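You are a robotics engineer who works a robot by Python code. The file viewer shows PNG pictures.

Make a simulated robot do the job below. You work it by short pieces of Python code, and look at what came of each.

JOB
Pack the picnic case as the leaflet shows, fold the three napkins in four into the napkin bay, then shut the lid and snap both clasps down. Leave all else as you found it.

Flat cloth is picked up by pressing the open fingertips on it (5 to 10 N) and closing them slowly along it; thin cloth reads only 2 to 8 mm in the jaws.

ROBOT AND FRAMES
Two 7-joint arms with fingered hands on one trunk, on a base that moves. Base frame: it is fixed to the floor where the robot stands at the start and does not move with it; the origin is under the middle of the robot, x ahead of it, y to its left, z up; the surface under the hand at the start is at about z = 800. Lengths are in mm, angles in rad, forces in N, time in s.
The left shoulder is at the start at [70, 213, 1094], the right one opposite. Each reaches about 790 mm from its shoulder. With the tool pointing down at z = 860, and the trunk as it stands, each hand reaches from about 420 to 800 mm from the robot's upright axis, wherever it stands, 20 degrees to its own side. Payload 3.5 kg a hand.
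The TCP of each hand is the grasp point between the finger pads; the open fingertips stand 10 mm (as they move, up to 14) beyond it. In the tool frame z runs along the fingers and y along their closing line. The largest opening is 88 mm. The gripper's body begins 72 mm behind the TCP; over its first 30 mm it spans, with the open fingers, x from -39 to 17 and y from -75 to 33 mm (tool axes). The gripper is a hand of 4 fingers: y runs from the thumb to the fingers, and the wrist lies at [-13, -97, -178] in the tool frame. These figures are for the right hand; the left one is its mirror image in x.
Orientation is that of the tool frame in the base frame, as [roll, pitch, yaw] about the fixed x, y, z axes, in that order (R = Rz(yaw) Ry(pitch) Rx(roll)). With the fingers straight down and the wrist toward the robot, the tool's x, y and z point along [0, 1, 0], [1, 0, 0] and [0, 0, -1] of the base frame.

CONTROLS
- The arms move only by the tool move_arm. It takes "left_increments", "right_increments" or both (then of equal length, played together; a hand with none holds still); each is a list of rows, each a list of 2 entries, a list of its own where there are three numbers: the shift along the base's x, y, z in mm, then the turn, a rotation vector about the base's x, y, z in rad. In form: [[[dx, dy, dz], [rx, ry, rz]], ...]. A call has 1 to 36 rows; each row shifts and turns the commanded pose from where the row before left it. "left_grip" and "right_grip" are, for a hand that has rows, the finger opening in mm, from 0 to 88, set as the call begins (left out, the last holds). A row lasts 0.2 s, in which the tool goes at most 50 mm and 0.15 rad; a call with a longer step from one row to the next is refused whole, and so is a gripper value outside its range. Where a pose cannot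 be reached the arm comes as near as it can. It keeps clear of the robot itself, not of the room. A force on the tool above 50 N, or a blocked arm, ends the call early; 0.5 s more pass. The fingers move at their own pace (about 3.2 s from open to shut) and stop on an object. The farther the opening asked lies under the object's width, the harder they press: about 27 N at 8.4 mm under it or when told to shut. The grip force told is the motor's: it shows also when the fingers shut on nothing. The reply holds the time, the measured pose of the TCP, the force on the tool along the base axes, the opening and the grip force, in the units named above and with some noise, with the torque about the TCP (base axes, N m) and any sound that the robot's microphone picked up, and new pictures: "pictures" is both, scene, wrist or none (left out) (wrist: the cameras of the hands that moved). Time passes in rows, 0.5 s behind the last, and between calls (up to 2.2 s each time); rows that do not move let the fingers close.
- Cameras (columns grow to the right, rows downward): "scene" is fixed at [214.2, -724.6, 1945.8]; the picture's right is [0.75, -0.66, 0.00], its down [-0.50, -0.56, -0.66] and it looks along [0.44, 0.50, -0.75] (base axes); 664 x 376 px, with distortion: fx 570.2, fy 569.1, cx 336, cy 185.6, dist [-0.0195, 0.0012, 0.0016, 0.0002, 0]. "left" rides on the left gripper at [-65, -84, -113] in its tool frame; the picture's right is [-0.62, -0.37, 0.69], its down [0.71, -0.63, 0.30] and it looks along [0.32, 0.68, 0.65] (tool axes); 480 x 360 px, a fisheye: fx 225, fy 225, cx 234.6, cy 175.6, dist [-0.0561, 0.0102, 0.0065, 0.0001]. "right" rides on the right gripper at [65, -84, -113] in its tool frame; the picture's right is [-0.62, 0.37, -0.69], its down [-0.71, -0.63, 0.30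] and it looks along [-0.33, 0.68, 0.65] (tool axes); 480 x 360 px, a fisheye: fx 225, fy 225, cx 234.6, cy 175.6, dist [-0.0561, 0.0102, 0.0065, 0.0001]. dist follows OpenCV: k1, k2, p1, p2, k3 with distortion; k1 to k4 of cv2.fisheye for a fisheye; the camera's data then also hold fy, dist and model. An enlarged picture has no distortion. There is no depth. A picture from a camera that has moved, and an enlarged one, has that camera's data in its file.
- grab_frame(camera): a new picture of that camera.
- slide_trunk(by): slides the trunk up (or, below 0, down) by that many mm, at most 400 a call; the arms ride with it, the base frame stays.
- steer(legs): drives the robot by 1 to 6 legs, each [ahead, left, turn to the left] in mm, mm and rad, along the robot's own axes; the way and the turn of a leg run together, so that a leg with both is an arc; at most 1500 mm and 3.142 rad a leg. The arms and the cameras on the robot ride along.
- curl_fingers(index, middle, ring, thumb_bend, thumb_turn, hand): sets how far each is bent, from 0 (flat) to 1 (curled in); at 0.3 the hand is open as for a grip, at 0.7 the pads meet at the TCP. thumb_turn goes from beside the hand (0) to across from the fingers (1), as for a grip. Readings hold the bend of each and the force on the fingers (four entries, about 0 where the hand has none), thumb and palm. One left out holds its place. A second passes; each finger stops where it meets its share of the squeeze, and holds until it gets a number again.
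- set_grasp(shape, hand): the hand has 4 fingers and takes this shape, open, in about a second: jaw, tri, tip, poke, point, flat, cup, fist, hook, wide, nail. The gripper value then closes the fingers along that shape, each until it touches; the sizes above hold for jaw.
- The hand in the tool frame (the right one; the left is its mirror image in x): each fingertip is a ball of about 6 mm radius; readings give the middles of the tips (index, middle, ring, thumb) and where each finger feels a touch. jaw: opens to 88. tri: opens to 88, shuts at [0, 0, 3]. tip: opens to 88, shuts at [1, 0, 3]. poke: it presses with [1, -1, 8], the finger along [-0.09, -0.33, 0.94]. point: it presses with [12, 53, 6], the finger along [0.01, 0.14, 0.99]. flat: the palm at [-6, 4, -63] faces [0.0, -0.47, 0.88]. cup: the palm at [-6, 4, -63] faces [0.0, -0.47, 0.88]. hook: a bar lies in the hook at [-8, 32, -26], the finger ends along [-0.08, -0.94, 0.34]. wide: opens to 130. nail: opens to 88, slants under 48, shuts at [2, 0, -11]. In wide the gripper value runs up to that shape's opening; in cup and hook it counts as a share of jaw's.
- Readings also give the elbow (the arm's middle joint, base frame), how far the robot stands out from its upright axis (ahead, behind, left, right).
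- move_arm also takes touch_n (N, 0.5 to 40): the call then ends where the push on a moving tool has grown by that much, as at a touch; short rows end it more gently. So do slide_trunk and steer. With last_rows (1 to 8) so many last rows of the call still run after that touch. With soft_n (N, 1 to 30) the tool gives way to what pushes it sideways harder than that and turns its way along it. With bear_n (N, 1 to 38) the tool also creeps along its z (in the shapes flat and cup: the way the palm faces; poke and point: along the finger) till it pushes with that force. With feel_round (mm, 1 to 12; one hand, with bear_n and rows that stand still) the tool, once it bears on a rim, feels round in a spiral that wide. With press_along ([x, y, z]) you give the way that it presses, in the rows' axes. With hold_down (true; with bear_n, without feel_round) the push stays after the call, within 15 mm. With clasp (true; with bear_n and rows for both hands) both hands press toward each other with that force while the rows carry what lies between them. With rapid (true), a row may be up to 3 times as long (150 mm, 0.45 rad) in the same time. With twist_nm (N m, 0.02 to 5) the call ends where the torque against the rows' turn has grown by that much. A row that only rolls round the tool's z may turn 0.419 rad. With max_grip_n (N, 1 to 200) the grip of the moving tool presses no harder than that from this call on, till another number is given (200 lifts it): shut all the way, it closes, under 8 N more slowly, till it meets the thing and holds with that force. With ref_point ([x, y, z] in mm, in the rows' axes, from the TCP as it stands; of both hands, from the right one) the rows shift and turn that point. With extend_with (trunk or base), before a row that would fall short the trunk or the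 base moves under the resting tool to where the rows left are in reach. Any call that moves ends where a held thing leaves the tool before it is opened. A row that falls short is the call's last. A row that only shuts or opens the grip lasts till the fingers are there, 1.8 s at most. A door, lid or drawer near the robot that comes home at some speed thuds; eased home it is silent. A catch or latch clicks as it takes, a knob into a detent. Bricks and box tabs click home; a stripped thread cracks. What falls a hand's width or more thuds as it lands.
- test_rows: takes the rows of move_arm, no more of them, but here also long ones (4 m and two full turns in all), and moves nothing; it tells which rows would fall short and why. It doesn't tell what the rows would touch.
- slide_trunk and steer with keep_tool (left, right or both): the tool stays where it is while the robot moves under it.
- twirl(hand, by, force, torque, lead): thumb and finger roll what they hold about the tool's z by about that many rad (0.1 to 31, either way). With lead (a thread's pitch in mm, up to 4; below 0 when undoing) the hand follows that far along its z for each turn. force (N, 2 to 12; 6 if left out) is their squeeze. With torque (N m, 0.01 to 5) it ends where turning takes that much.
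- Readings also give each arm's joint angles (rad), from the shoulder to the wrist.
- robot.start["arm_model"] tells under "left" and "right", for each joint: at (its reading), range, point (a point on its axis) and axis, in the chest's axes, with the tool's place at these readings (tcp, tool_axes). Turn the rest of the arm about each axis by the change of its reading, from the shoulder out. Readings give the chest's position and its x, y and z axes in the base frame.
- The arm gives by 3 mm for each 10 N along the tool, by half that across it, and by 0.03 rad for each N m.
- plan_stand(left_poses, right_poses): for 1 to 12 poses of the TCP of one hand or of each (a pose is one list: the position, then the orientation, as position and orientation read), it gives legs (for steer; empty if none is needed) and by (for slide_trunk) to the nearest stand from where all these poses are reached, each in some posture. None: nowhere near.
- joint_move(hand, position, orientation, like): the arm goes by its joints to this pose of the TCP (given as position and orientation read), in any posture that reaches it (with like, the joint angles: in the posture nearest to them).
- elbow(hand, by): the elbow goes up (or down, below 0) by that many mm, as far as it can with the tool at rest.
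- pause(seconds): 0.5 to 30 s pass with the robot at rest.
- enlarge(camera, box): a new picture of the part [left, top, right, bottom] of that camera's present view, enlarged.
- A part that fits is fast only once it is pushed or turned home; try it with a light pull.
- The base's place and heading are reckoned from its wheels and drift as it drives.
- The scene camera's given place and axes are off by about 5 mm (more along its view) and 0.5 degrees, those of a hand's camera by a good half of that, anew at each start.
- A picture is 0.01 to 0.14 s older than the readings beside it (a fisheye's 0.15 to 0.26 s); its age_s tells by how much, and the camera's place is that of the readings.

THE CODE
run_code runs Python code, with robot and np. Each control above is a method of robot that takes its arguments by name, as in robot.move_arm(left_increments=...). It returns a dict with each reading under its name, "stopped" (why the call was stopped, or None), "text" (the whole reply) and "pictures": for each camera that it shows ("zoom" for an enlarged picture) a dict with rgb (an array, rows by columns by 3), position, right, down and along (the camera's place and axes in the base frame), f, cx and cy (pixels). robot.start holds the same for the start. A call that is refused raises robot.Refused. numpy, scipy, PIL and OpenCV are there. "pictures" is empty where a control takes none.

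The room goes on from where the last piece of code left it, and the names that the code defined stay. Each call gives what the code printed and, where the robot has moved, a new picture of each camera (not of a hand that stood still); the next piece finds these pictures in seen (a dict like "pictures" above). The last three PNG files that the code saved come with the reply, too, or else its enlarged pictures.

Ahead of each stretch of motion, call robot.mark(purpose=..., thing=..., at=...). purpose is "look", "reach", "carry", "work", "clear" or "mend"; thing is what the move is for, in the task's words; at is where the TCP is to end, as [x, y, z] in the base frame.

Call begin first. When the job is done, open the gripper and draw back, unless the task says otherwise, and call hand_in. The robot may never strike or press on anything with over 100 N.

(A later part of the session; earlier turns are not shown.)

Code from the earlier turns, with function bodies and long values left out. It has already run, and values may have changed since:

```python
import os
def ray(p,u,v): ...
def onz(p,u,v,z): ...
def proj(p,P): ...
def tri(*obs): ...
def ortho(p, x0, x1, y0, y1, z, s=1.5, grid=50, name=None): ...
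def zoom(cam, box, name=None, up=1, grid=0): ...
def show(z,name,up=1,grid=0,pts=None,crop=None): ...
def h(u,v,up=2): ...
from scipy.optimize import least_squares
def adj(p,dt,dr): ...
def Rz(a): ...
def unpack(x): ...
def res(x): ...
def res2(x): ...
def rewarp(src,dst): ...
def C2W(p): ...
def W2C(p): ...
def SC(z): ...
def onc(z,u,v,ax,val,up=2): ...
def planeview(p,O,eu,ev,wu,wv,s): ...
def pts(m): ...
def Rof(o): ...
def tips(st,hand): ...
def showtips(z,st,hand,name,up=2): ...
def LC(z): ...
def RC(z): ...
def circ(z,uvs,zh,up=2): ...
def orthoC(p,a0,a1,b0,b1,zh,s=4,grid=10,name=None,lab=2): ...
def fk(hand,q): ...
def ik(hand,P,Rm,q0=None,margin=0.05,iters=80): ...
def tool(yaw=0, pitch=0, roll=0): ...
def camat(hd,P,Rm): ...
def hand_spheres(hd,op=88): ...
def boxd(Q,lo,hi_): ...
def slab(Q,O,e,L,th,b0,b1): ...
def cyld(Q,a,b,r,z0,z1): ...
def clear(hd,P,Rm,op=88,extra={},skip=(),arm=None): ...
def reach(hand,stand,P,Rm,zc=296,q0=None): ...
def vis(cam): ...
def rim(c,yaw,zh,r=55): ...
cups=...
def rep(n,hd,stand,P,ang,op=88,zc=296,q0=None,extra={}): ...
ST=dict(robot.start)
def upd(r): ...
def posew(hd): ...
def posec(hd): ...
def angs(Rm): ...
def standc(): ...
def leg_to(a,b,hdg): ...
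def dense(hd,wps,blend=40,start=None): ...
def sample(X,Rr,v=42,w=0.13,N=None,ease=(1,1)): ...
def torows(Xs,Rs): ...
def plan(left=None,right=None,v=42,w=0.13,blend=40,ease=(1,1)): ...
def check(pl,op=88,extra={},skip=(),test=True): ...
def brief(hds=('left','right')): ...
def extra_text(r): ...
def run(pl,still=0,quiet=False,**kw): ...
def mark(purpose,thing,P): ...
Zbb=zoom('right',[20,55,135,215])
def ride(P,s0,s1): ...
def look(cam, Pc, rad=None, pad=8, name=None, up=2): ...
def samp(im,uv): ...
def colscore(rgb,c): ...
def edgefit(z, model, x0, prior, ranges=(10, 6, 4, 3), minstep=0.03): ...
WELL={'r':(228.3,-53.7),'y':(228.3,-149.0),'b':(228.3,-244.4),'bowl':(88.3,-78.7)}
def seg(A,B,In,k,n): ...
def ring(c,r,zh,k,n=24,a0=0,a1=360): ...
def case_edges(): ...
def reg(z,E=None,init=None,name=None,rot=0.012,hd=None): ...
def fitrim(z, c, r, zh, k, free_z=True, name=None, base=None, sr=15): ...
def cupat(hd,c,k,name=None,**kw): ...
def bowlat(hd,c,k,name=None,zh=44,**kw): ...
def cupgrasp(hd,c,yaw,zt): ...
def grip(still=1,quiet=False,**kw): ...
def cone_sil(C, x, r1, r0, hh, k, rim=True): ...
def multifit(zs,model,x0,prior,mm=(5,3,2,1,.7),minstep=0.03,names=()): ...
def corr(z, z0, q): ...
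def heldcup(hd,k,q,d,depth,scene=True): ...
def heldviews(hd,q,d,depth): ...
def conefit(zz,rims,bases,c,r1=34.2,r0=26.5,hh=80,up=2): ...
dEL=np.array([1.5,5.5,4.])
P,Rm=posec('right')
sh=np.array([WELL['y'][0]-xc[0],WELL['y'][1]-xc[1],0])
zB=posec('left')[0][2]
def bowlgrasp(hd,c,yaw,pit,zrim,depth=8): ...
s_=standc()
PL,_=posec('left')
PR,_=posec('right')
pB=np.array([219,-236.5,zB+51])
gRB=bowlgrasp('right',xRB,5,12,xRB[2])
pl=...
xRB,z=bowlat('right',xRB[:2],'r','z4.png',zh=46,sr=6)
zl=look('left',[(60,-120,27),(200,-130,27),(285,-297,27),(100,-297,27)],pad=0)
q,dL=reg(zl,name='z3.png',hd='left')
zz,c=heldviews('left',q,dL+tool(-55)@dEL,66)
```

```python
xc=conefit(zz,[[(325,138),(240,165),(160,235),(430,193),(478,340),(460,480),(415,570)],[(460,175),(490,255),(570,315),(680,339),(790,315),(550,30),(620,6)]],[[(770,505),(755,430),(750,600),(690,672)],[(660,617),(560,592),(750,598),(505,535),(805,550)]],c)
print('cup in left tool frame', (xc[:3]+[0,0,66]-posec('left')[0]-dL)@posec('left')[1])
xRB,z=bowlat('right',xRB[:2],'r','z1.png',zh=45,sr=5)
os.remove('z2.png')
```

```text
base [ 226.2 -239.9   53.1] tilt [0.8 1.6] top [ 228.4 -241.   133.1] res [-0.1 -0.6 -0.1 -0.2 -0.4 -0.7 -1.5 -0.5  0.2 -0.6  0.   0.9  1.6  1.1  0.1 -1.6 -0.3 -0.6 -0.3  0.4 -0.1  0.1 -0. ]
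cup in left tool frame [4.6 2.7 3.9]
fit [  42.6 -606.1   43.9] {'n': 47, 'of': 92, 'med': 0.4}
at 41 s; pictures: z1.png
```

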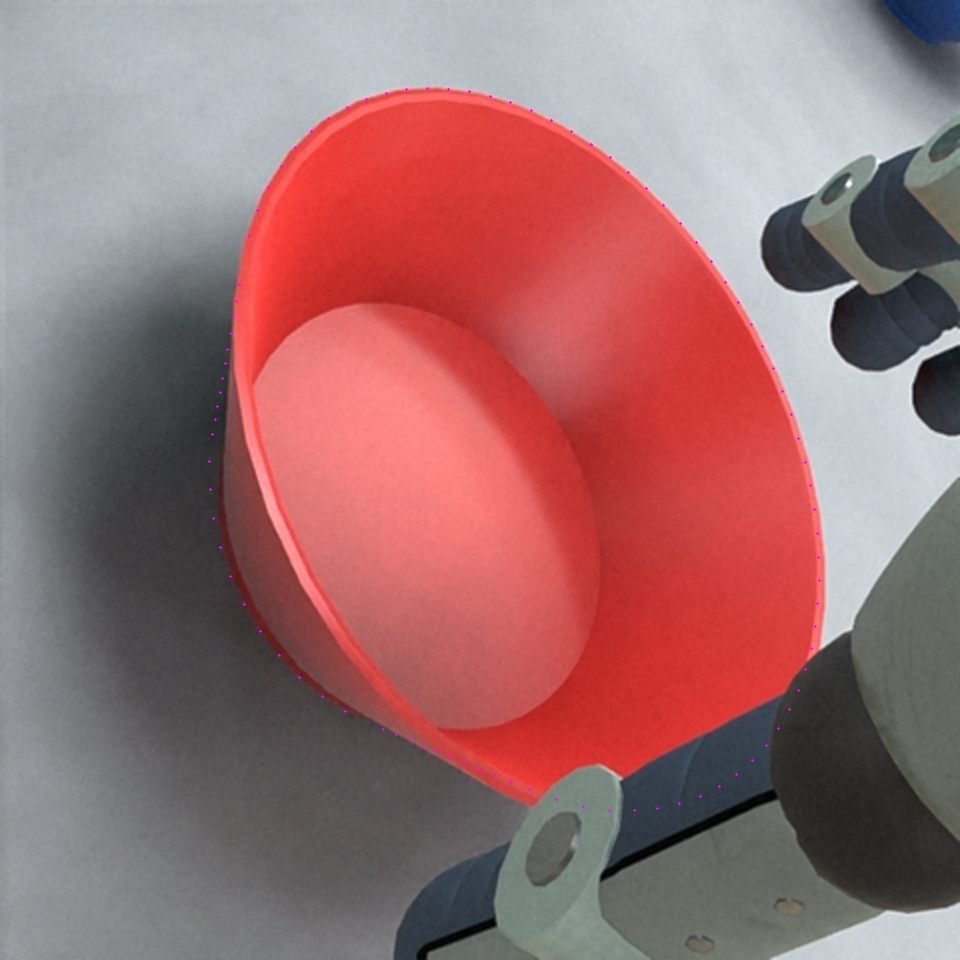

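```python
P,Rm=posec('left'); sh=np.array([WELL['b'][0]-xc[0]-.5,WELL['b'][1]-xc[1]+.3,0])
gRB=bowlgrasp('right',xRB,5,12,xRB[2],8); print(gRB)
pl=plan(left=[(P+sh+[0,0,-14],None,6),(P+sh+[0,0,-xc[2]+1],)],right=[(gRB+[-3,0,25],(5,12,0),10),(gRB-[0,0,2],)],v=9)
mark('carry','blue cup',P+sh+[0,0,-50])
r=run(pl,touch_n=3,right_grip=34)
```

```text
[ -11.5 -606.8   35.9]
>> left_touch: [[-4.0, 30.0, 2.6], [9.4, 29.3, 3.0], -, [-0.4, -33.5, -14.9]]
left joints allow a turn about the tool's z of: [0.175, -1.222]
right joints allow a turn about the tool's z of: [0.524, -1.571]
stopped in row 9 (left hand): the force on the tool changed by as much as was asked; the commanded pose now lies on the row's line, as far along as the tool got
left P [ 220.5 -241.2   67.2] ang [-55.2   0.3   0.1] w 66.2 gf 9.2 F [-0.3 -0.2  0.2] ff [5.2, 1.5, 0.1, 0.0, 6.9, 0.1] q [1.76, -0.01, 0.88, 0.76, 0.41, -0.56, -1.26]
right P [ -12.3 -606.9   35.3] ang [ 5.1 12.   0.3] w 33.8 gf 0.1 F [-0.3 -0.2 -0.5] ff [0.0, 0.1, 0.1, 0.0, 0.0, 0.1] q [2.05, 1.83, 0.93, 2.2, 0.62, 0.36, -1.52]
t 44.7 stopped stopped in row 9 (left hand): the force on the tool changed by as much as was asked; the commanded pose now lies on the row's line, as far along as the tool got stand [-439.8 -221.9   -0.1] chest z 1095.0
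at 45 s; pictures: scene, right, left
```

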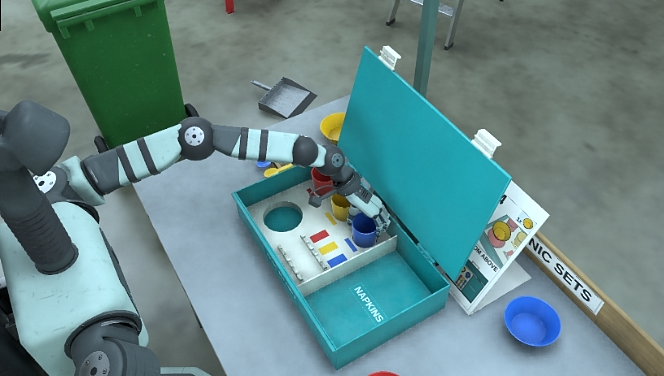

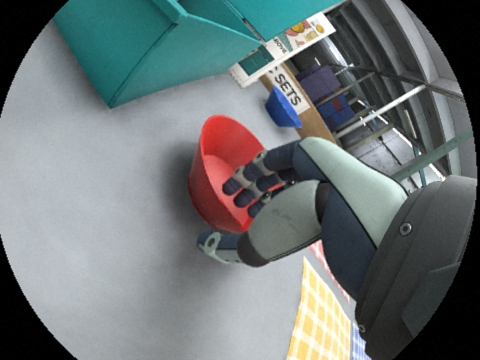

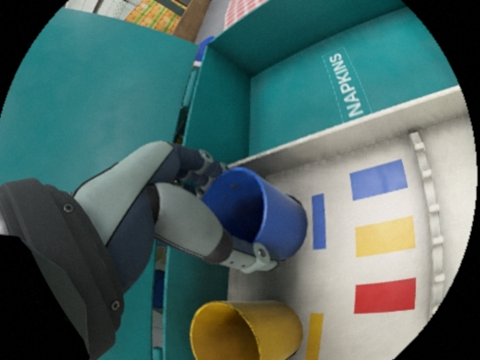

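```python
mark('reach','red bowl (left hand lets go of the blue cup)',posec('right')[0])
r=grip(still=6,left=80,right=0,max_grip_n=10)
print(ST['right_fingertips'])
z=look('right',[(xRB[0],xRB[1],30)],62,name='z1.png')
z=look('scene',[(228,-150,60)],130,name='z2.png')
```

```text
>> right_touch: [[5.7, 1.0, 4.2], [-10.5, -0.8, 2.5], [-23.9, -0.2, 1.7], [-1.2, -5.0, 0.1]]
left joints allow a turn about the tool's z of: [0.175, -1.222]
right joints allow a turn about the tool's z of: [0.524, -1.571]
left P [ 220.5 -241.1   67.1] ang [-55.2   0.3   0.1] w 81.6 gf 0.1 F [-0.2 -0.1  0. ] ff [0.1, 0.1, 0.0, 0.1, 0.1, 0.0] q [1.76, -0.01, 0.88, 0.76, 0.41, -0.56, -1.26]
right P [ -11.3 -606.5   35.8] ang [ 5.2 12.1  0.2] w 2.4 gf 10.4 F [0.  0.3 0.5] ff [5.4, 0.4, 2.7, 0.0, 8.3, 0.0] q [2.05, 1.82, 0.93, 2.2, 0.61, 0.36, -1.52]
t 47.4 stopped None stand [-439.8 -221.9   -0.1] chest z 1095.0
[[5.1, 4.4, 2.5], [-9.1, 4.7, 2.2], [-23.6, 4.2, 1.2], [0.9, -7.7, 2.3]]
at 47 s; pictures: scene, right, left, z1.png, z2.png
```

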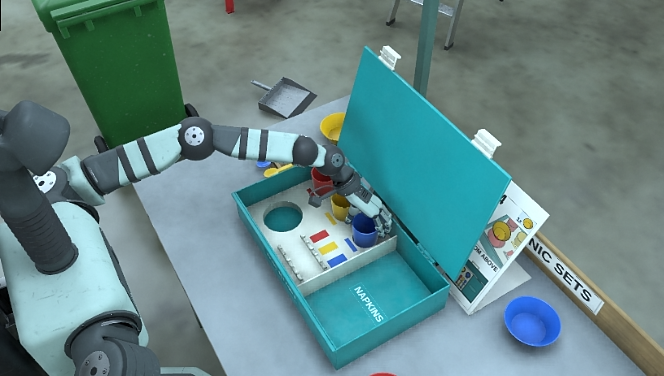

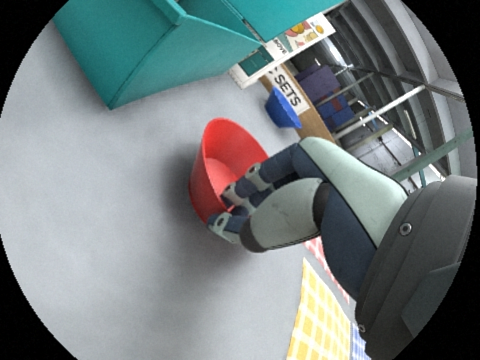

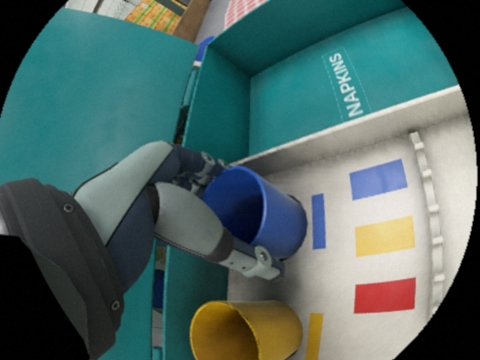

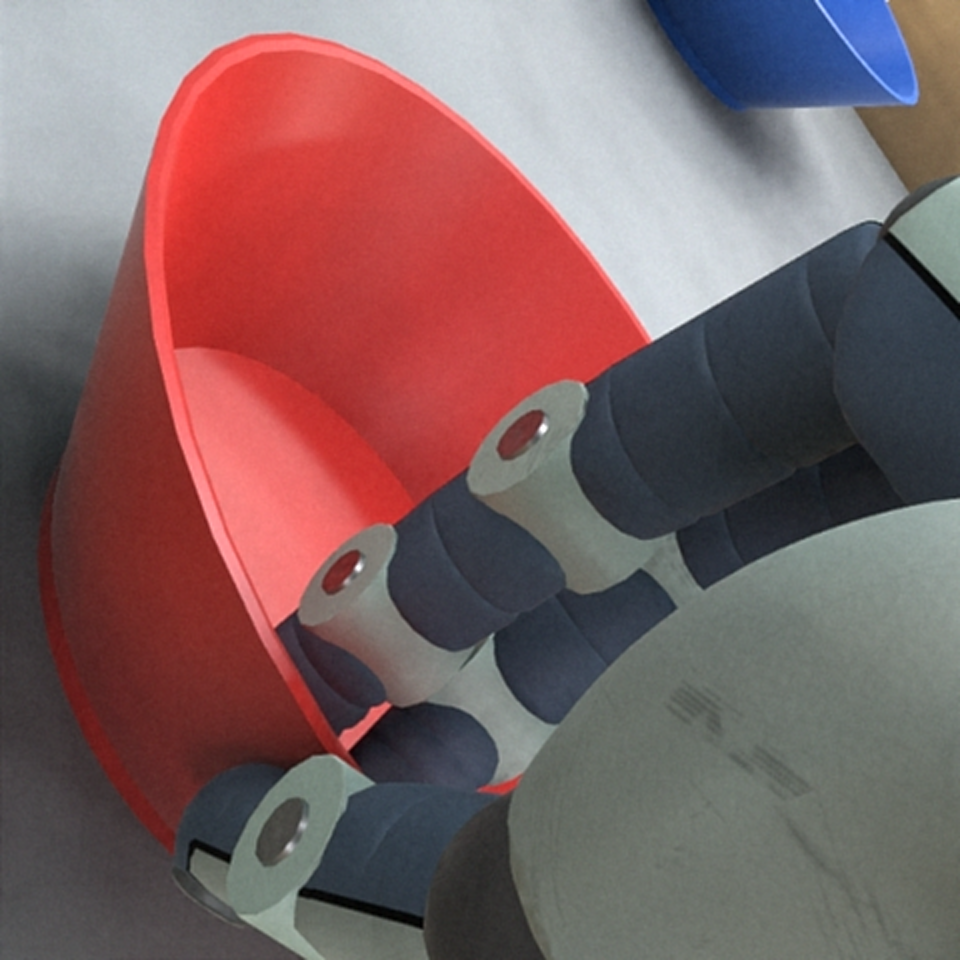

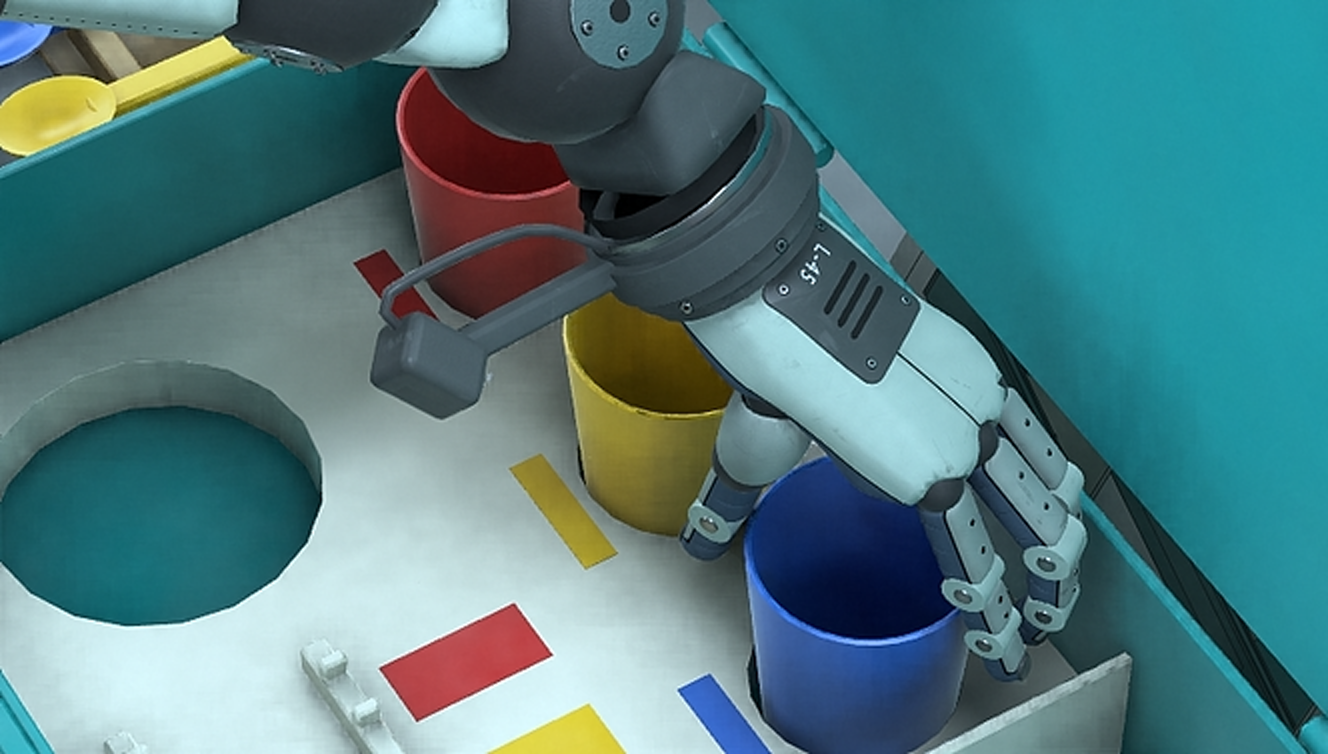

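```python
s_=standc()
rack={'rack':lambda Q:boxd(Q,(110,45,0),(250,178,28))}
for y,p_ in[(0,12),(-8,15),(0,18),(-10,20)]:
    rep('yelbowl','left',s_,bowlgrasp('left',(376,117),y,p_,38),(y,p_,0),34,extra=rack)
for st in[(-425,-330,10),(-425,-380,15),(-425,-330,20),(-410,-380,10)]:
    print(st)
    for y,p_ in[(58,15),(65,15)]: rep('L well','left',st,bowlgrasp('left',WELL['bowl'],y,p_,50),(y,p_,0),10,extra=cups)
    rep('blubowl','right',st,bowlgrasp('right',(408,-627),-5,15,42),(-5,15,0),34)
    rep('R well','right',st,bowlgrasp('right',WELL['bowl'],65,15,56),(65,15,0),10,extra=cups)
```

```text
yelbowl (0, 12, 0) err 0 0.0 [1.53, 0.32, 0.65, 0.35, 0.2, -0.36, -0.76] {'table': (16, 0), 'rack': (33, 2), 'leftw': (34, 23), 'back': (64, 23)}
   yelbowl (-8, 15, 0) err 1 0.0 [1.44, 0.34, 0.65, 0.2, 0.0, -0.49, -0.8] {'table': (15, 0), 'rack': (30, 2), 'leftw': (53, 23), 'back': (87, 23)}
   yelbowl (0, 18, 0) err 0 0.0 [1.6, 0.43, 0.67, 0.63, 0.11, -0.12, -0.78] {'table': (14, 0), 'rack': (26, 2), 'leftw': (29, 23), 'back': (69, 23)}
   yelbowl (-10, 20, 0) err 0 0.0 [1.49, 0.45, 0.73, 0.43, -0.06, -0.34, -0.91] {'table': (13, 0), 'rack': (24, 2), 'leftw': (58, 23), 'back': (97, 23)}
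(-425, -330, 10)
   L well (58, 15, 0) err 0 0.0 [2.04, -0.28, 0.68, 1.66, 1.35, 0.04, 1.05] {'front': (8, 20), 'table': (30, 0), 'div': (59, 23), 'leftw': (80, 14)}
   L well (65, 15, 0) err 0 0.0 [2.0, -0.33, 0.66, 1.51, 1.38, -0.08, 1.05] {'front': (12, 20), 'table': (30, 0), 'div': (58, 23), 'leftw': (84, 14)}
   blubowl (-5, 15, 0) err 0 0.0 [1.75, 0.58, 0.59, 0.88, 0.26, 0.04, -0.65] {'table': (19, 0), 'rightw': (41, 23), 'back': (48, 23), 'lid': (55, 23)}
   R well (65, 15, 0) err 0 0.0 [1.89, 0.11, 0.87, 1.65, 0.13, 0.24, -1.0] {'front': (19, 3), 'table': (36, 0), 'div': (87, 21), 'leftw': (88, 6)}
(-425, -380, 15)
   L well (58, 15, 0) err 0 0.0 [2.03, -0.23, 0.67, 1.64, 1.3, 0.14, 0.94] {'front': (8, 20), 'table': (30, 0), 'div': (59, 23), 'leftw': (80, 14)}
   L well (65, 15, 0) err 0 0.0 [1.99, -0.29, 0.65, 1.49, 1.34, 0.01, 0.95] {'front': (12, 20), 'table': (30, 0), 'div': (58, 23), 'leftw': (84, 14)}
   blubowl (-5, 15, 0) err 0 0.0 [1.83, 0.65, 0.56, 1.06, 0.32, 0.17, -0.59] {'table': (19, 0), 'rightw': (41, 23), 'back': (48, 23), 'lid': (55, 23)}
   R well (65, 15, 0) err 0 0.0 [1.89, 0.06, 0.86, 1.57, 0.16, 0.26, -0.91] {'front': (19, 3), 'table': (36, 0), 'div': (87, 21), 'leftw': (88, 6)}
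(-425, -330, 20)
   L well (58, 15, 0) err 6 0.03 [1.95, -0.35, 0.84, 1.45, 1.42, 0.15, 0.83] {'front': (8, 20), 'table': (30, 0), 'div': (59, 23), 'leftw': (80, 14)}
   L well (65, 15, 0) err 16 0.07 [1.94, -0.35, 0.82, 1.38, 1.42, 0.07, 0.85] {'front': (12, 20), 'table': (30, 0), 'div': (58, 23), 'leftw': (84, 14)}
   blubowl (-5, 15, 0) err 0 0.0 [1.91, 0.89, 0.48, 1.11, 0.25, 0.15, -0.7] {'table': (19, 0), 'rightw': (41, 23), 'back': (48, 23), 'lid': (55, 23)}
   R well (65, 15, 0) err 0 0.0 [1.94, 0.33, 0.8, 1.83, 0.13, 0.35, -0.99] {'front': (19, 3), 'table': (36, 0), 'div': (87, 21), 'leftw': (88, 6)}
(-410, -380, 10)
   L well (58, 15, 0) err 0 0.0 [2.06, -0.14, 0.65, 1.81, 1.33, 0.15, 1.08] {'front': (8, 20), 'table': (30, 0), 'div': (59, 23), 'leftw': (80, 14)}
   L well (65, 15, 0) err 0 0.0 [2.03, -0.19, 0.64, 1.69, 1.36, 0.03, 1.09] {'front': (12, 20), 'table': (30, 0), 'div': (58, 23), 'leftw': (84, 14)}
   blubowl (-5, 15, 0) err 0 0.0 [1.81, 0.54, 0.59, 1.05, 0.34, 0.17, -0.58] {'table': (19, 0), 'rightw': (41, 23), 'back': (48, 23), 'lid': (55, 23)}
   R well (65, 15, 0) err 0 0.0 [1.88, -0.05, 0.89, 1.53, 0.17, 0.24, -0.9] {'front': (19, 3), 'table': (36, 0), 'div': (87, 21), 'leftw': (88, 6)}
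at 47 s; pictures: none, as the robot has not moved
```

```python
PL,_=posec('left'); PR,_=posec('right'); zRB=PR[2]
gYB=bowlgrasp('left',(376,117),-3,18,39)-tool(-3,18)@dEL*[1,1,0]
pRB=bowlgrasp('right',np.array(WELL['bowl'])-[5,-5],65,12,zRB+8+27+22)
pl=plan(left=[(PL+[-4,0,100],None,45),((215,60,200),(-20,10,0),80),(gYB+[-20,0,110],(-3,18,0),30),(gYB+[0,0,60],)],right=[(PR+[0,10,140],(12,12,0),70),(pRB+[0,-25,90],(65,12,0),55),(pRB,)],v=40)
check(pl,op=60,extra={**cups,**rack})
mark('carry','red bowl (left hand reaches for the yellow bowl)',pRB-[0,0,46])
r=run(pl)
xYB,z=bowlat('left',(376,117),'y','z3.png',zh=39,sr=8)
zr=look('right',[(30,-60,27),(200,-30,27),(200,-280,27),(100,-280,27)],pad=0)
q,dR=reg(zr,name='z1.png',hd='right')
zs=look('scene',[(88,-79,60)],85,name='z2.png')
```

```text
left rows 18 ikerr 0 [1.72, 0.56, 0.91, 0.78, 0.29, -0.12, -1.04] {'cupB': (-7, 4, 1), 'back': (12, 13, 1), 'div': (25, 4, 1), 'lid': (27, 13, 1)}
right rows 18 ikerr 0 [1.76, 0.3, 1.24, 1.68, 0.45, 0.07, -1.3] {'front': (28, 1, 18), 'table': (41, 0, 1), 'rightw': (68, 0, 7), 'leftw': (73, 5, 18)}
every row is in reach
left fingertips at the last pose, as now bent (base frame): [[1010.0, 185.0, 899.0], [1013.0, 200.0, 900.0], [1016.0, 213.0, 904.0], [924.0, 211.0, 873.0]]
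right fingertips at the last pose, as now bent (base frame): [[670.0, 21.0, 881.0], [681.0, 12.0, 882.0], [692.0, 4.0, 883.0], [666.0, 8.0, 879.0]]
>> right_touch: [[6.7, 1.9, 3.1], [-10.3, -2.5, 1.2], [-23.0, -1.3, -0.8], [-1.6, -3.7, 2.4]]
left joints allow a turn about the tool's z of: [0.524, -0.873]
right joints allow a turn about the tool's z of: [1.745, -2.094]
left P [315.6 115.   90.7] ang [-3.  17.8 -0.2] w 81.6 gf 0.0 F [-0.5 -0.5 -0.5] ff [0.1, 0.0, 0.0, 0.0, 0.0, 0.0] q [1.77, 0.57, 0.85, 0.86, 0.27, -0.1, -1.0]
right P [  56.8 -121.9   84.8] ang [64.8 11.6  0.2] w 3.1 gf 10.3 F [-0.1  0.3 -1.1] ff [6.2, 0.9, 2.1, 0.0, 9.1, 0.0] q [1.78, 0.32, 1.25, 1.72, 0.47, 0.09, -1.28]
t 52.2 stopped None stand [-439.8 -221.9   -0.1] chest z 1094.7
fit [376.8 123.8  36.2] {'n': 41, 'of': 92, 'med': 0.76}
right true-told at TCP [ 3.8 -4.2 -1.8] rot deg [-0.25, 0.1, -0.29] {'n': 88, 'of': 210, 'med': 0.42}
at 52 s; pictures: scene, right, left, z3.png, z1.png, z2.png
```

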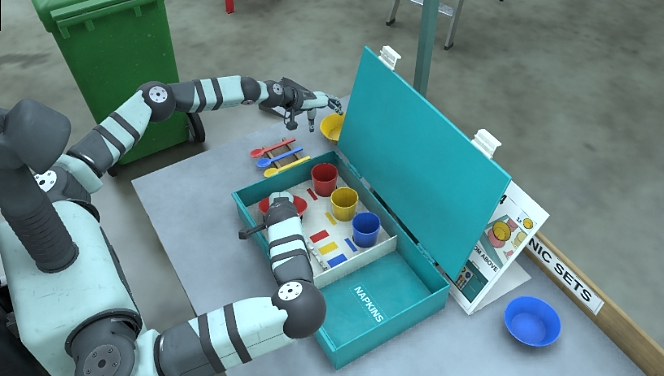

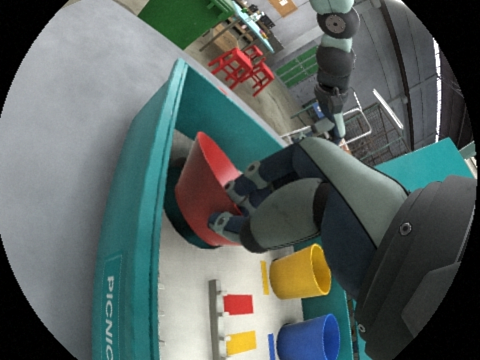

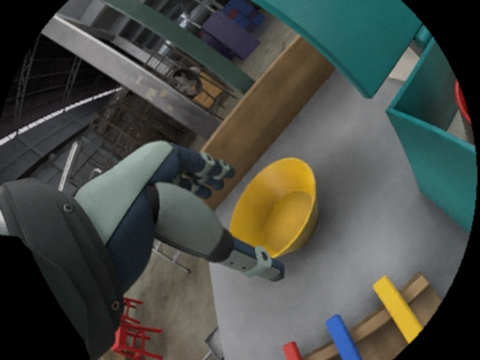

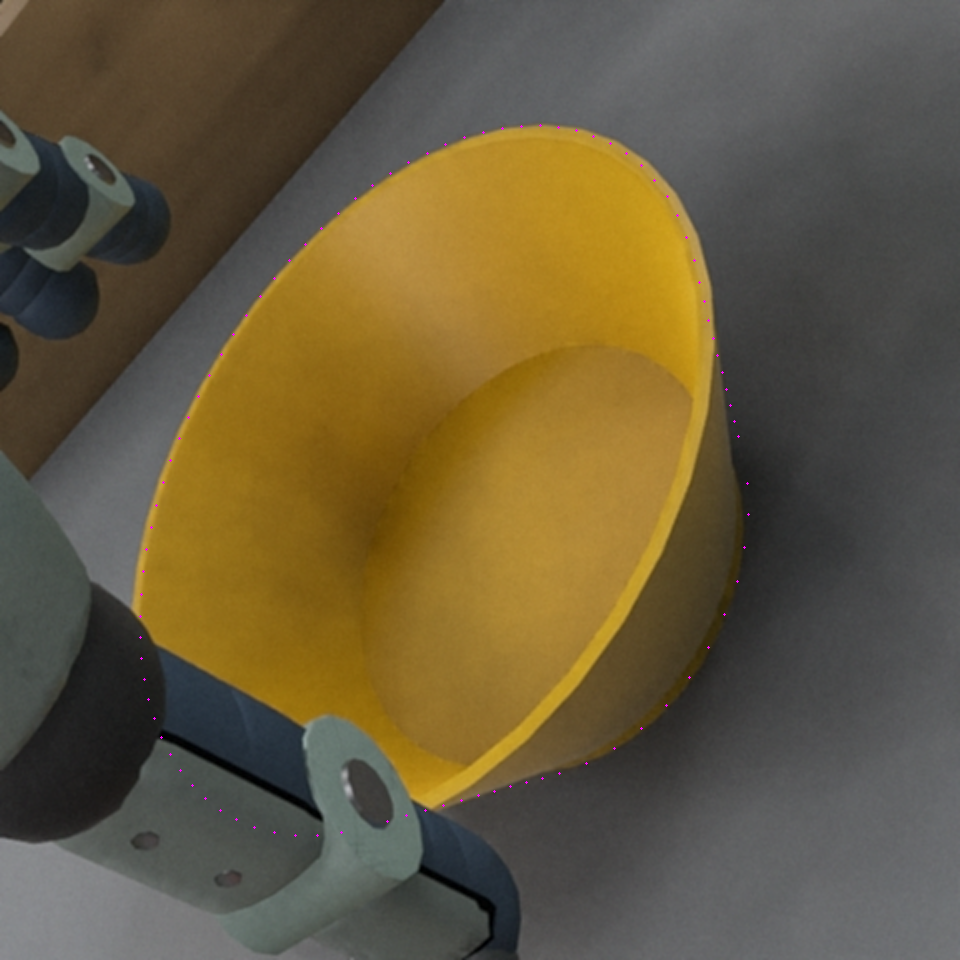

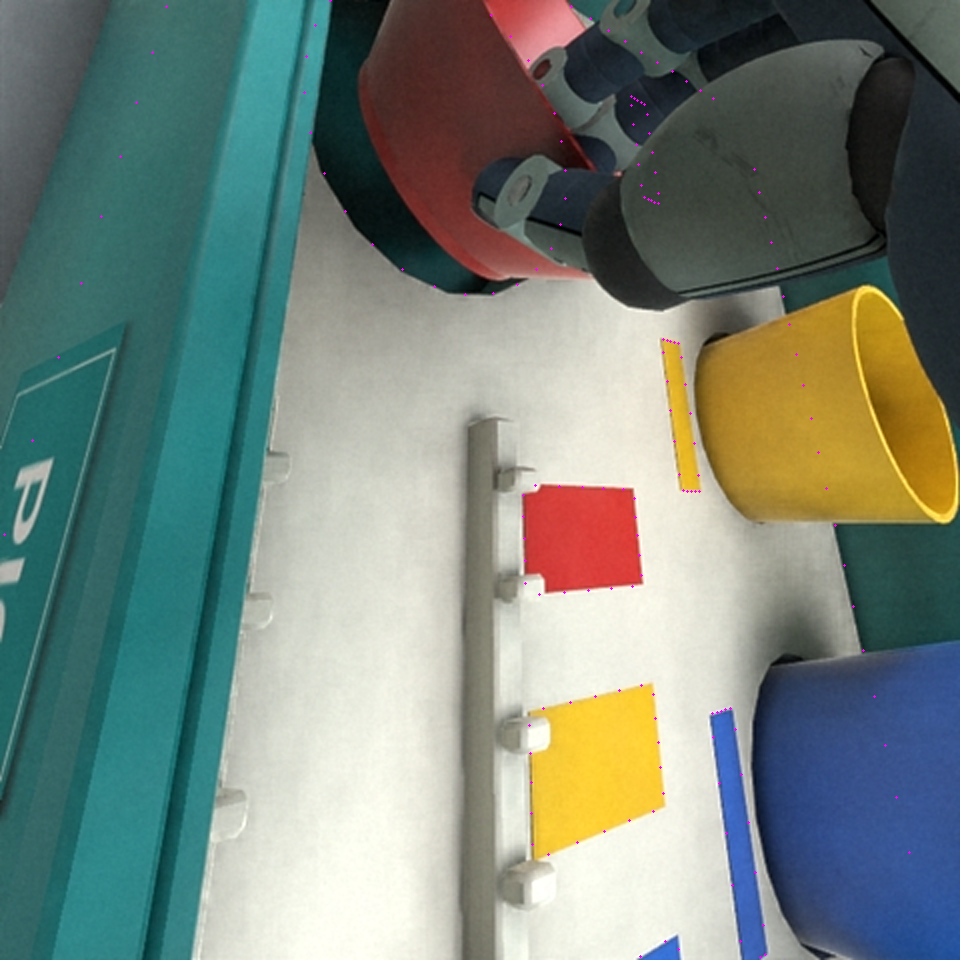

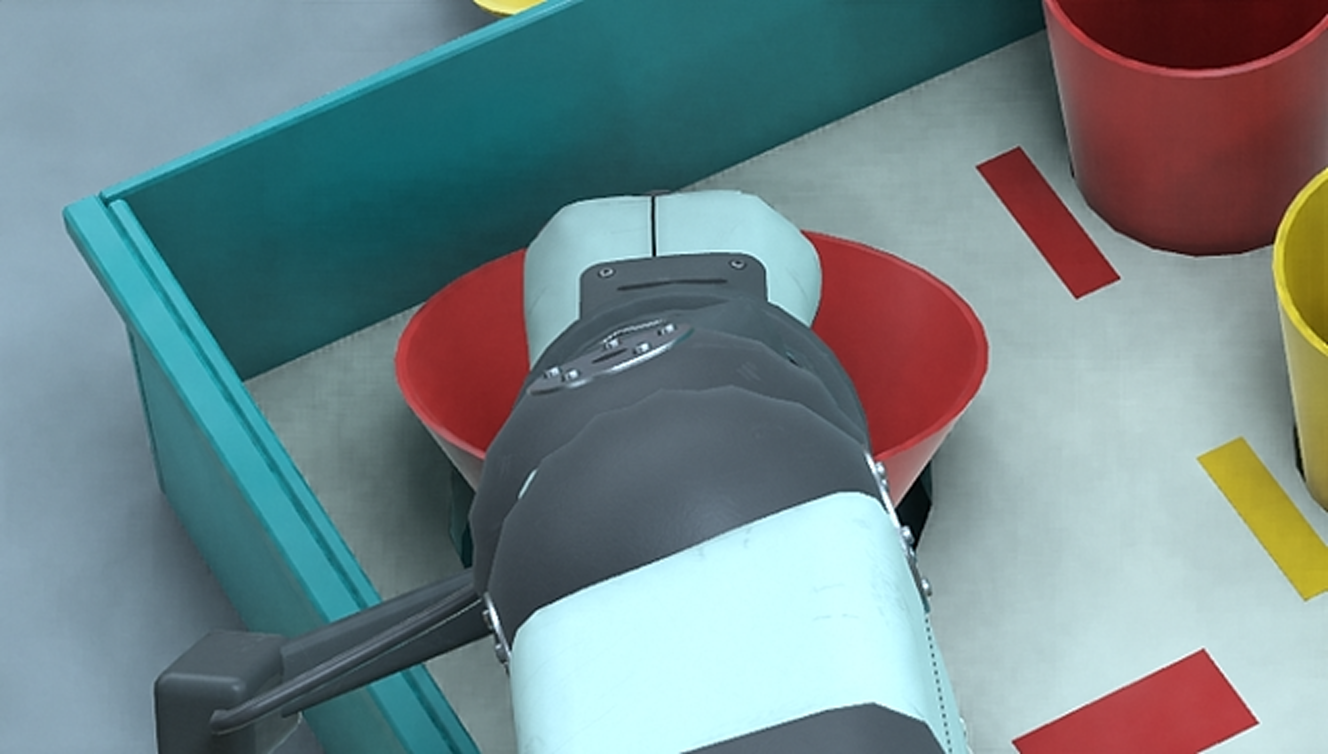

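```python
# bowl shape from the standing blue bowl
zb=Zbb
zrq=corr(zr,None,q)
xc=conefit([zs,zrq],[[(394,362),(420,303),(520,248),(810,230),(920,268),(989,355),(950,420),(890,457),(415,418),(480,458)],[(484,0),(530,85),(585,160)]],[[],[(358,80),(375,160),(440,250),(495,281)]],np.array([85,-83,45.]),r1=60,r0=39.5,hh=42)
P,Rm=posec('right'); print(P+dR)
```

```text
base [  79.3 -100.3   39.7] tilt [-18.2  13.1] top [ 88.6 -87.3  78.5] res [-0.5  0.1 -0.1  0.1 -0.4  0.1 -0.1  0.3  0.4 -0.2 -0.2  2.1 -0.8 -0.6  2.4  0.  -4.7]
[  60.6 -126.    83. ]
at 52 s; pictures: none, as the robot has not moved
```

```python
tgt=bowlgrasp('right',WELL['bowl'],68,20,45)-dR+np.array([1,2,0])
print(tgt)
gYB=bowlgrasp('left',xYB,-3,22,xYB[2]+3.5,9)-tool(-3,22)@dEL*[1,1,0]; print(gYB)
pl=plan(right=[(tgt+[1,3,34],(68,20,0),6),(tgt,)],left=[(gYB+[-4,0,25],(-3,22,0),10),(gYB,)],v=8); check(pl,op=10,extra={**cups,**rack})
```

```text
[  61.6 -121.    38.8]
[316.6 121.5  30.7]
left rows 9 ikerr 0 [1.56, 0.55, 0.87, 0.73, 0.08, -0.05, -1.01] {'table': (18, 0, 9), 'rack': (21, 2, 9), 'leftw': (42, 23, 8), 'cupR': (68, 23, 9)}
right rows 9 ikerr 0 [1.59, 0.36, 1.2, 1.65, 0.21, 0.08, -1.53] {'front': (11, 20, 9), 'table': (26, 0, 9), 'div': (67, 22, 9), 'leftw': (83, 5, 2)}
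every row is in reach
left fingertips at the last pose, as now bent (base frame): [[1011.0, 192.0, 843.0], [1014.0, 206.0, 844.0], [1016.0, 219.0, 847.0], [928.0, 216.0, 810.0]]
right fingertips at the last pose, as now bent (base frame): [[674.0, 22.0, 835.0], [685.0, 11.0, 837.0], [697.0, 4.0, 838.0], [672.0, 9.0, 832.0]]
at 52 s; pictures: scene
```

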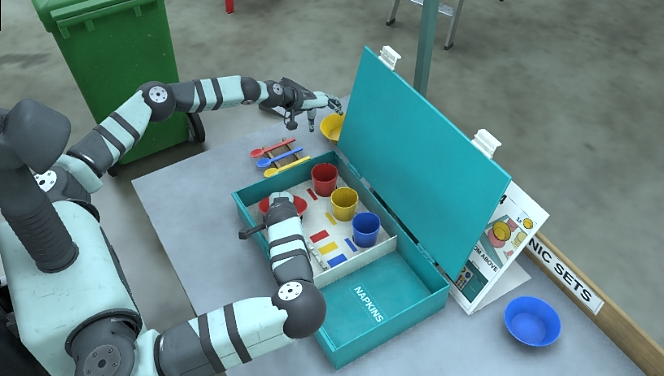

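```python
mark('carry','red bowl',tgt)
r=run(pl,touch_n=4,left_grip=32)
zs=look('scene',[(88,-79,50)],80,name='z2.png')
z=look('left',[(xYB[0]-20,xYB[1],25)],60,name='z1.png')
```

```text
>> right_touch: [[4.7, 1.1, 3.4], [-9.0, -1.8, 2.2], [-22.9, -1.0, 0.4], [-1.4, -3.9, 1.7]]
left joints allow a turn about the tool's z of: [0.349, -1.047]
right joints allow a turn about the tool's z of: [2.269, -2.269]
stopped in row 9 (right hand): the force on the tool changed by as much as was asked; the commanded pose now lies on the row's line, as far along as the tool got
left P [316.4 120.8  31. ] ang [-3.2 22.   0.2] w 31.7 gf 0.0 F [-0.2 -0.4 -0.6] ff [0.1, 0.0, 0.1, 0.0, 0.1, 0.0] q [1.6, 0.58, 0.84, 0.82, 0.07, -0.01, -1.01]
right P [  62.5 -120.9   40.9] ang [67.9 20.4  0. ] w 2.2 gf 9.9 F [-0.2  0.4  0. ] ff [4.7, 1.4, 2.5, 0.1, 8.8, 0.1] q [1.59, 0.39, 1.2, 1.69, 0.21, 0.11, -1.53]
t 55.6 stopped stopped in row 9 (right hand): the force on the tool changed by as much as was asked; the commanded pose now lies on the row's line, as far along as the tool got stand [-439.8 -221.9   -0.1] chest z 1095.1
at 56 s; pictures: scene, right, left, z2.png, z1.png
```

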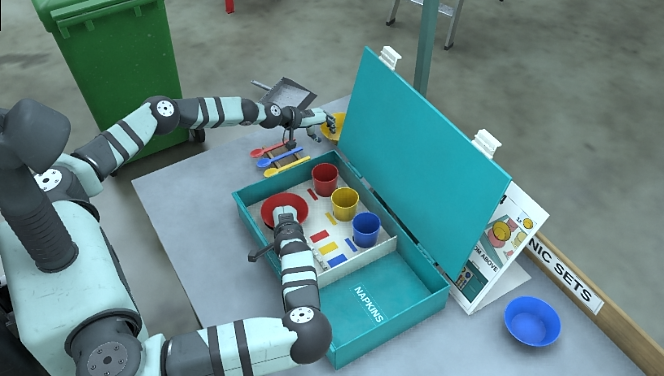

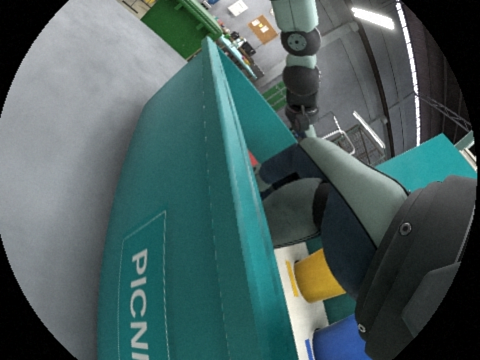

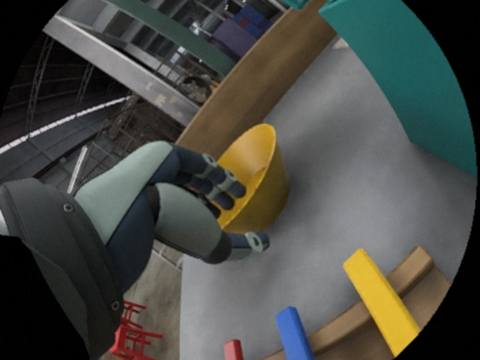

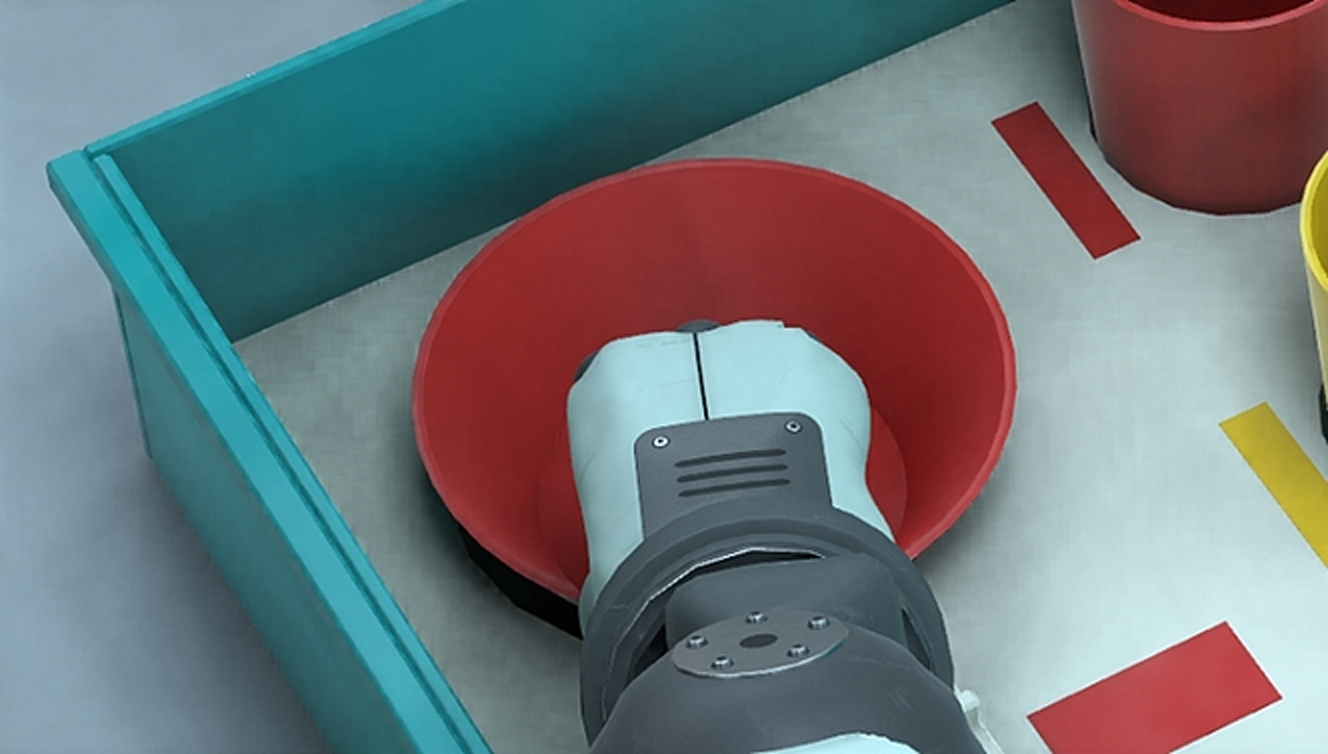

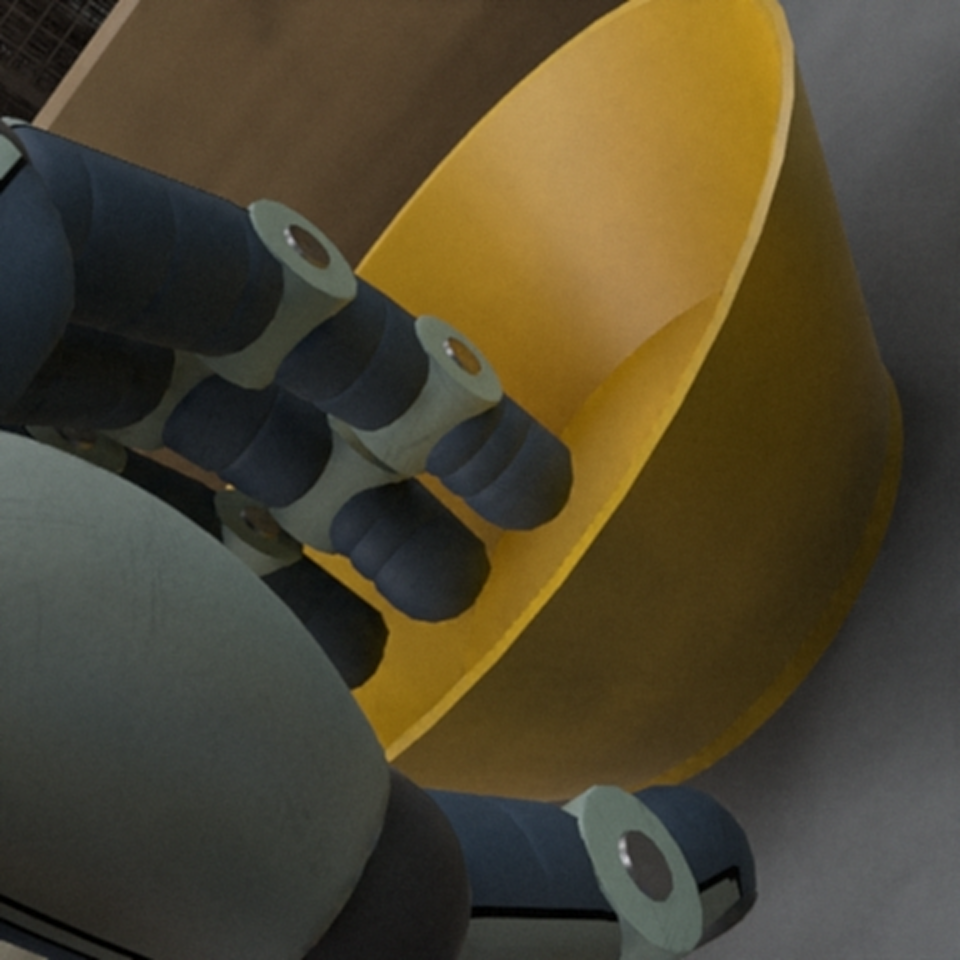

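```python
xc=conefit([zs],[[(412,395),(440,305),(530,210),(700,157),(880,190),(985,280),(1017,380),(985,490),(920,555),(570,598),(465,520)]],[[]],np.array([88,-79,3.]),r1=60,r0=39.5,hh=42)
print(circ(zs,[(412,395),(440,305),(530,210),(700,157),(880,190),(985,280),(1017,380),(985,490),(920,555),(570,598),(465,520)],45))
def rimfit(z,uvs,c,r=60,up=2):
    def rr(x): return [np.hypot(*(onc(z,u,v,2,x[2],up)[:2]-x[:2]))-r for u,v in uvs]
    s_=least_squares(rr,c); print('rim',s_.x,np.round(s_.fun,1)); return s_.x
xx=rimfit(z,[(355,272),(470,130),(600,18),(795,70),(775,190),(720,325),(620,495),(520,630),(390,762)],xYB)
print(circ(z,[(903,420),(880,560),(790,690),(690,775)],xx[2]-42))
P,Rm=posec('left'); print('apparent TCP',P+Rm@dEL,'rel',P+Rm@dEL-xx)
```

```text
base [ 94.7 -76.7   1.4] tilt [1.8 1.8] top [ 96.1 -78.1  43.4] res [ 0.6 -0.3  0.  -0.   0.1 -0.1  0.   0.2 -0.2  0.3 -0.5]
(array([ 95.5, -79.2]), np.float64(120.6), 1.6)
rim [376.6 122.7  36.9] [ 1.1 -0.4 -1.3  0.8  0.9  0.2 -0.7 -0.6 -0. ]
(array([370.1, 121.2]), np.float64(66.2), 0.7)
apparent TCP [323.  121.9  29.4] rel [-53.5  -0.8  -7.6]
at 56 s; pictures: none, as the robot has not moved
```

```python
mark('reach','yellow bowl (right hand lets go of the red bowl)',posec('left')[0])
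r=grip(still=6,left=0,right=18,max_grip_n=14)
print(ST['left_fingertips'])
zs=look('scene',[(88,-79,50)],80,name='z2.png')
z=look('left',[(xYB[0]-20,xYB[1],25)],60,name='z1.png')
```

```text
>> left_touch: [[-2.7, -2.9, 2.4], [7.9, -1.7, 3.0], [23.9, -3.4, 1.0], [-0.8, -4.2, 1.7]]
right_touch: [-, -, -, [2.1, -20.3, 10.3]]
left joints allow a turn about the tool's z of: [0.349, -1.047]
right joints allow a turn about the tool's z of: [2.269, -2.269]
left P [316.1 121.1  31.8] ang [-3.3 22.   0.3] w 0.0 gf 13.9 F [-0.1 -0.7  0.2] ff [10.1, 2.6, 1.5, 0.0, 13.8, 0.0] q [1.6, 0.58, 0.84, 0.81, 0.07, -0.01, -1.01]
right P [  62.  -121.    44.6] ang [67.9 20.5 -0.1] w 18.0 gf 0.0 F [ 0.6 -0.6  6.5] ff [0.1, 0.1, 0.0, 0.0, 5.7, 0.0] q [1.6, 0.39, 1.21, 1.7, 0.21, 0.11, -1.53]
t 58.3 stopped None stand [-439.7 -221.9   -0.1] chest z 1095.2
[[-2.9, 0.5, 3.4], [9.2, 1.9, 2.3], [23.3, 1.6, 0.0], [-1.0, -7.5, 1.8]]
at 58 s; pictures: scene, right, left, z2.png, z1.png
```

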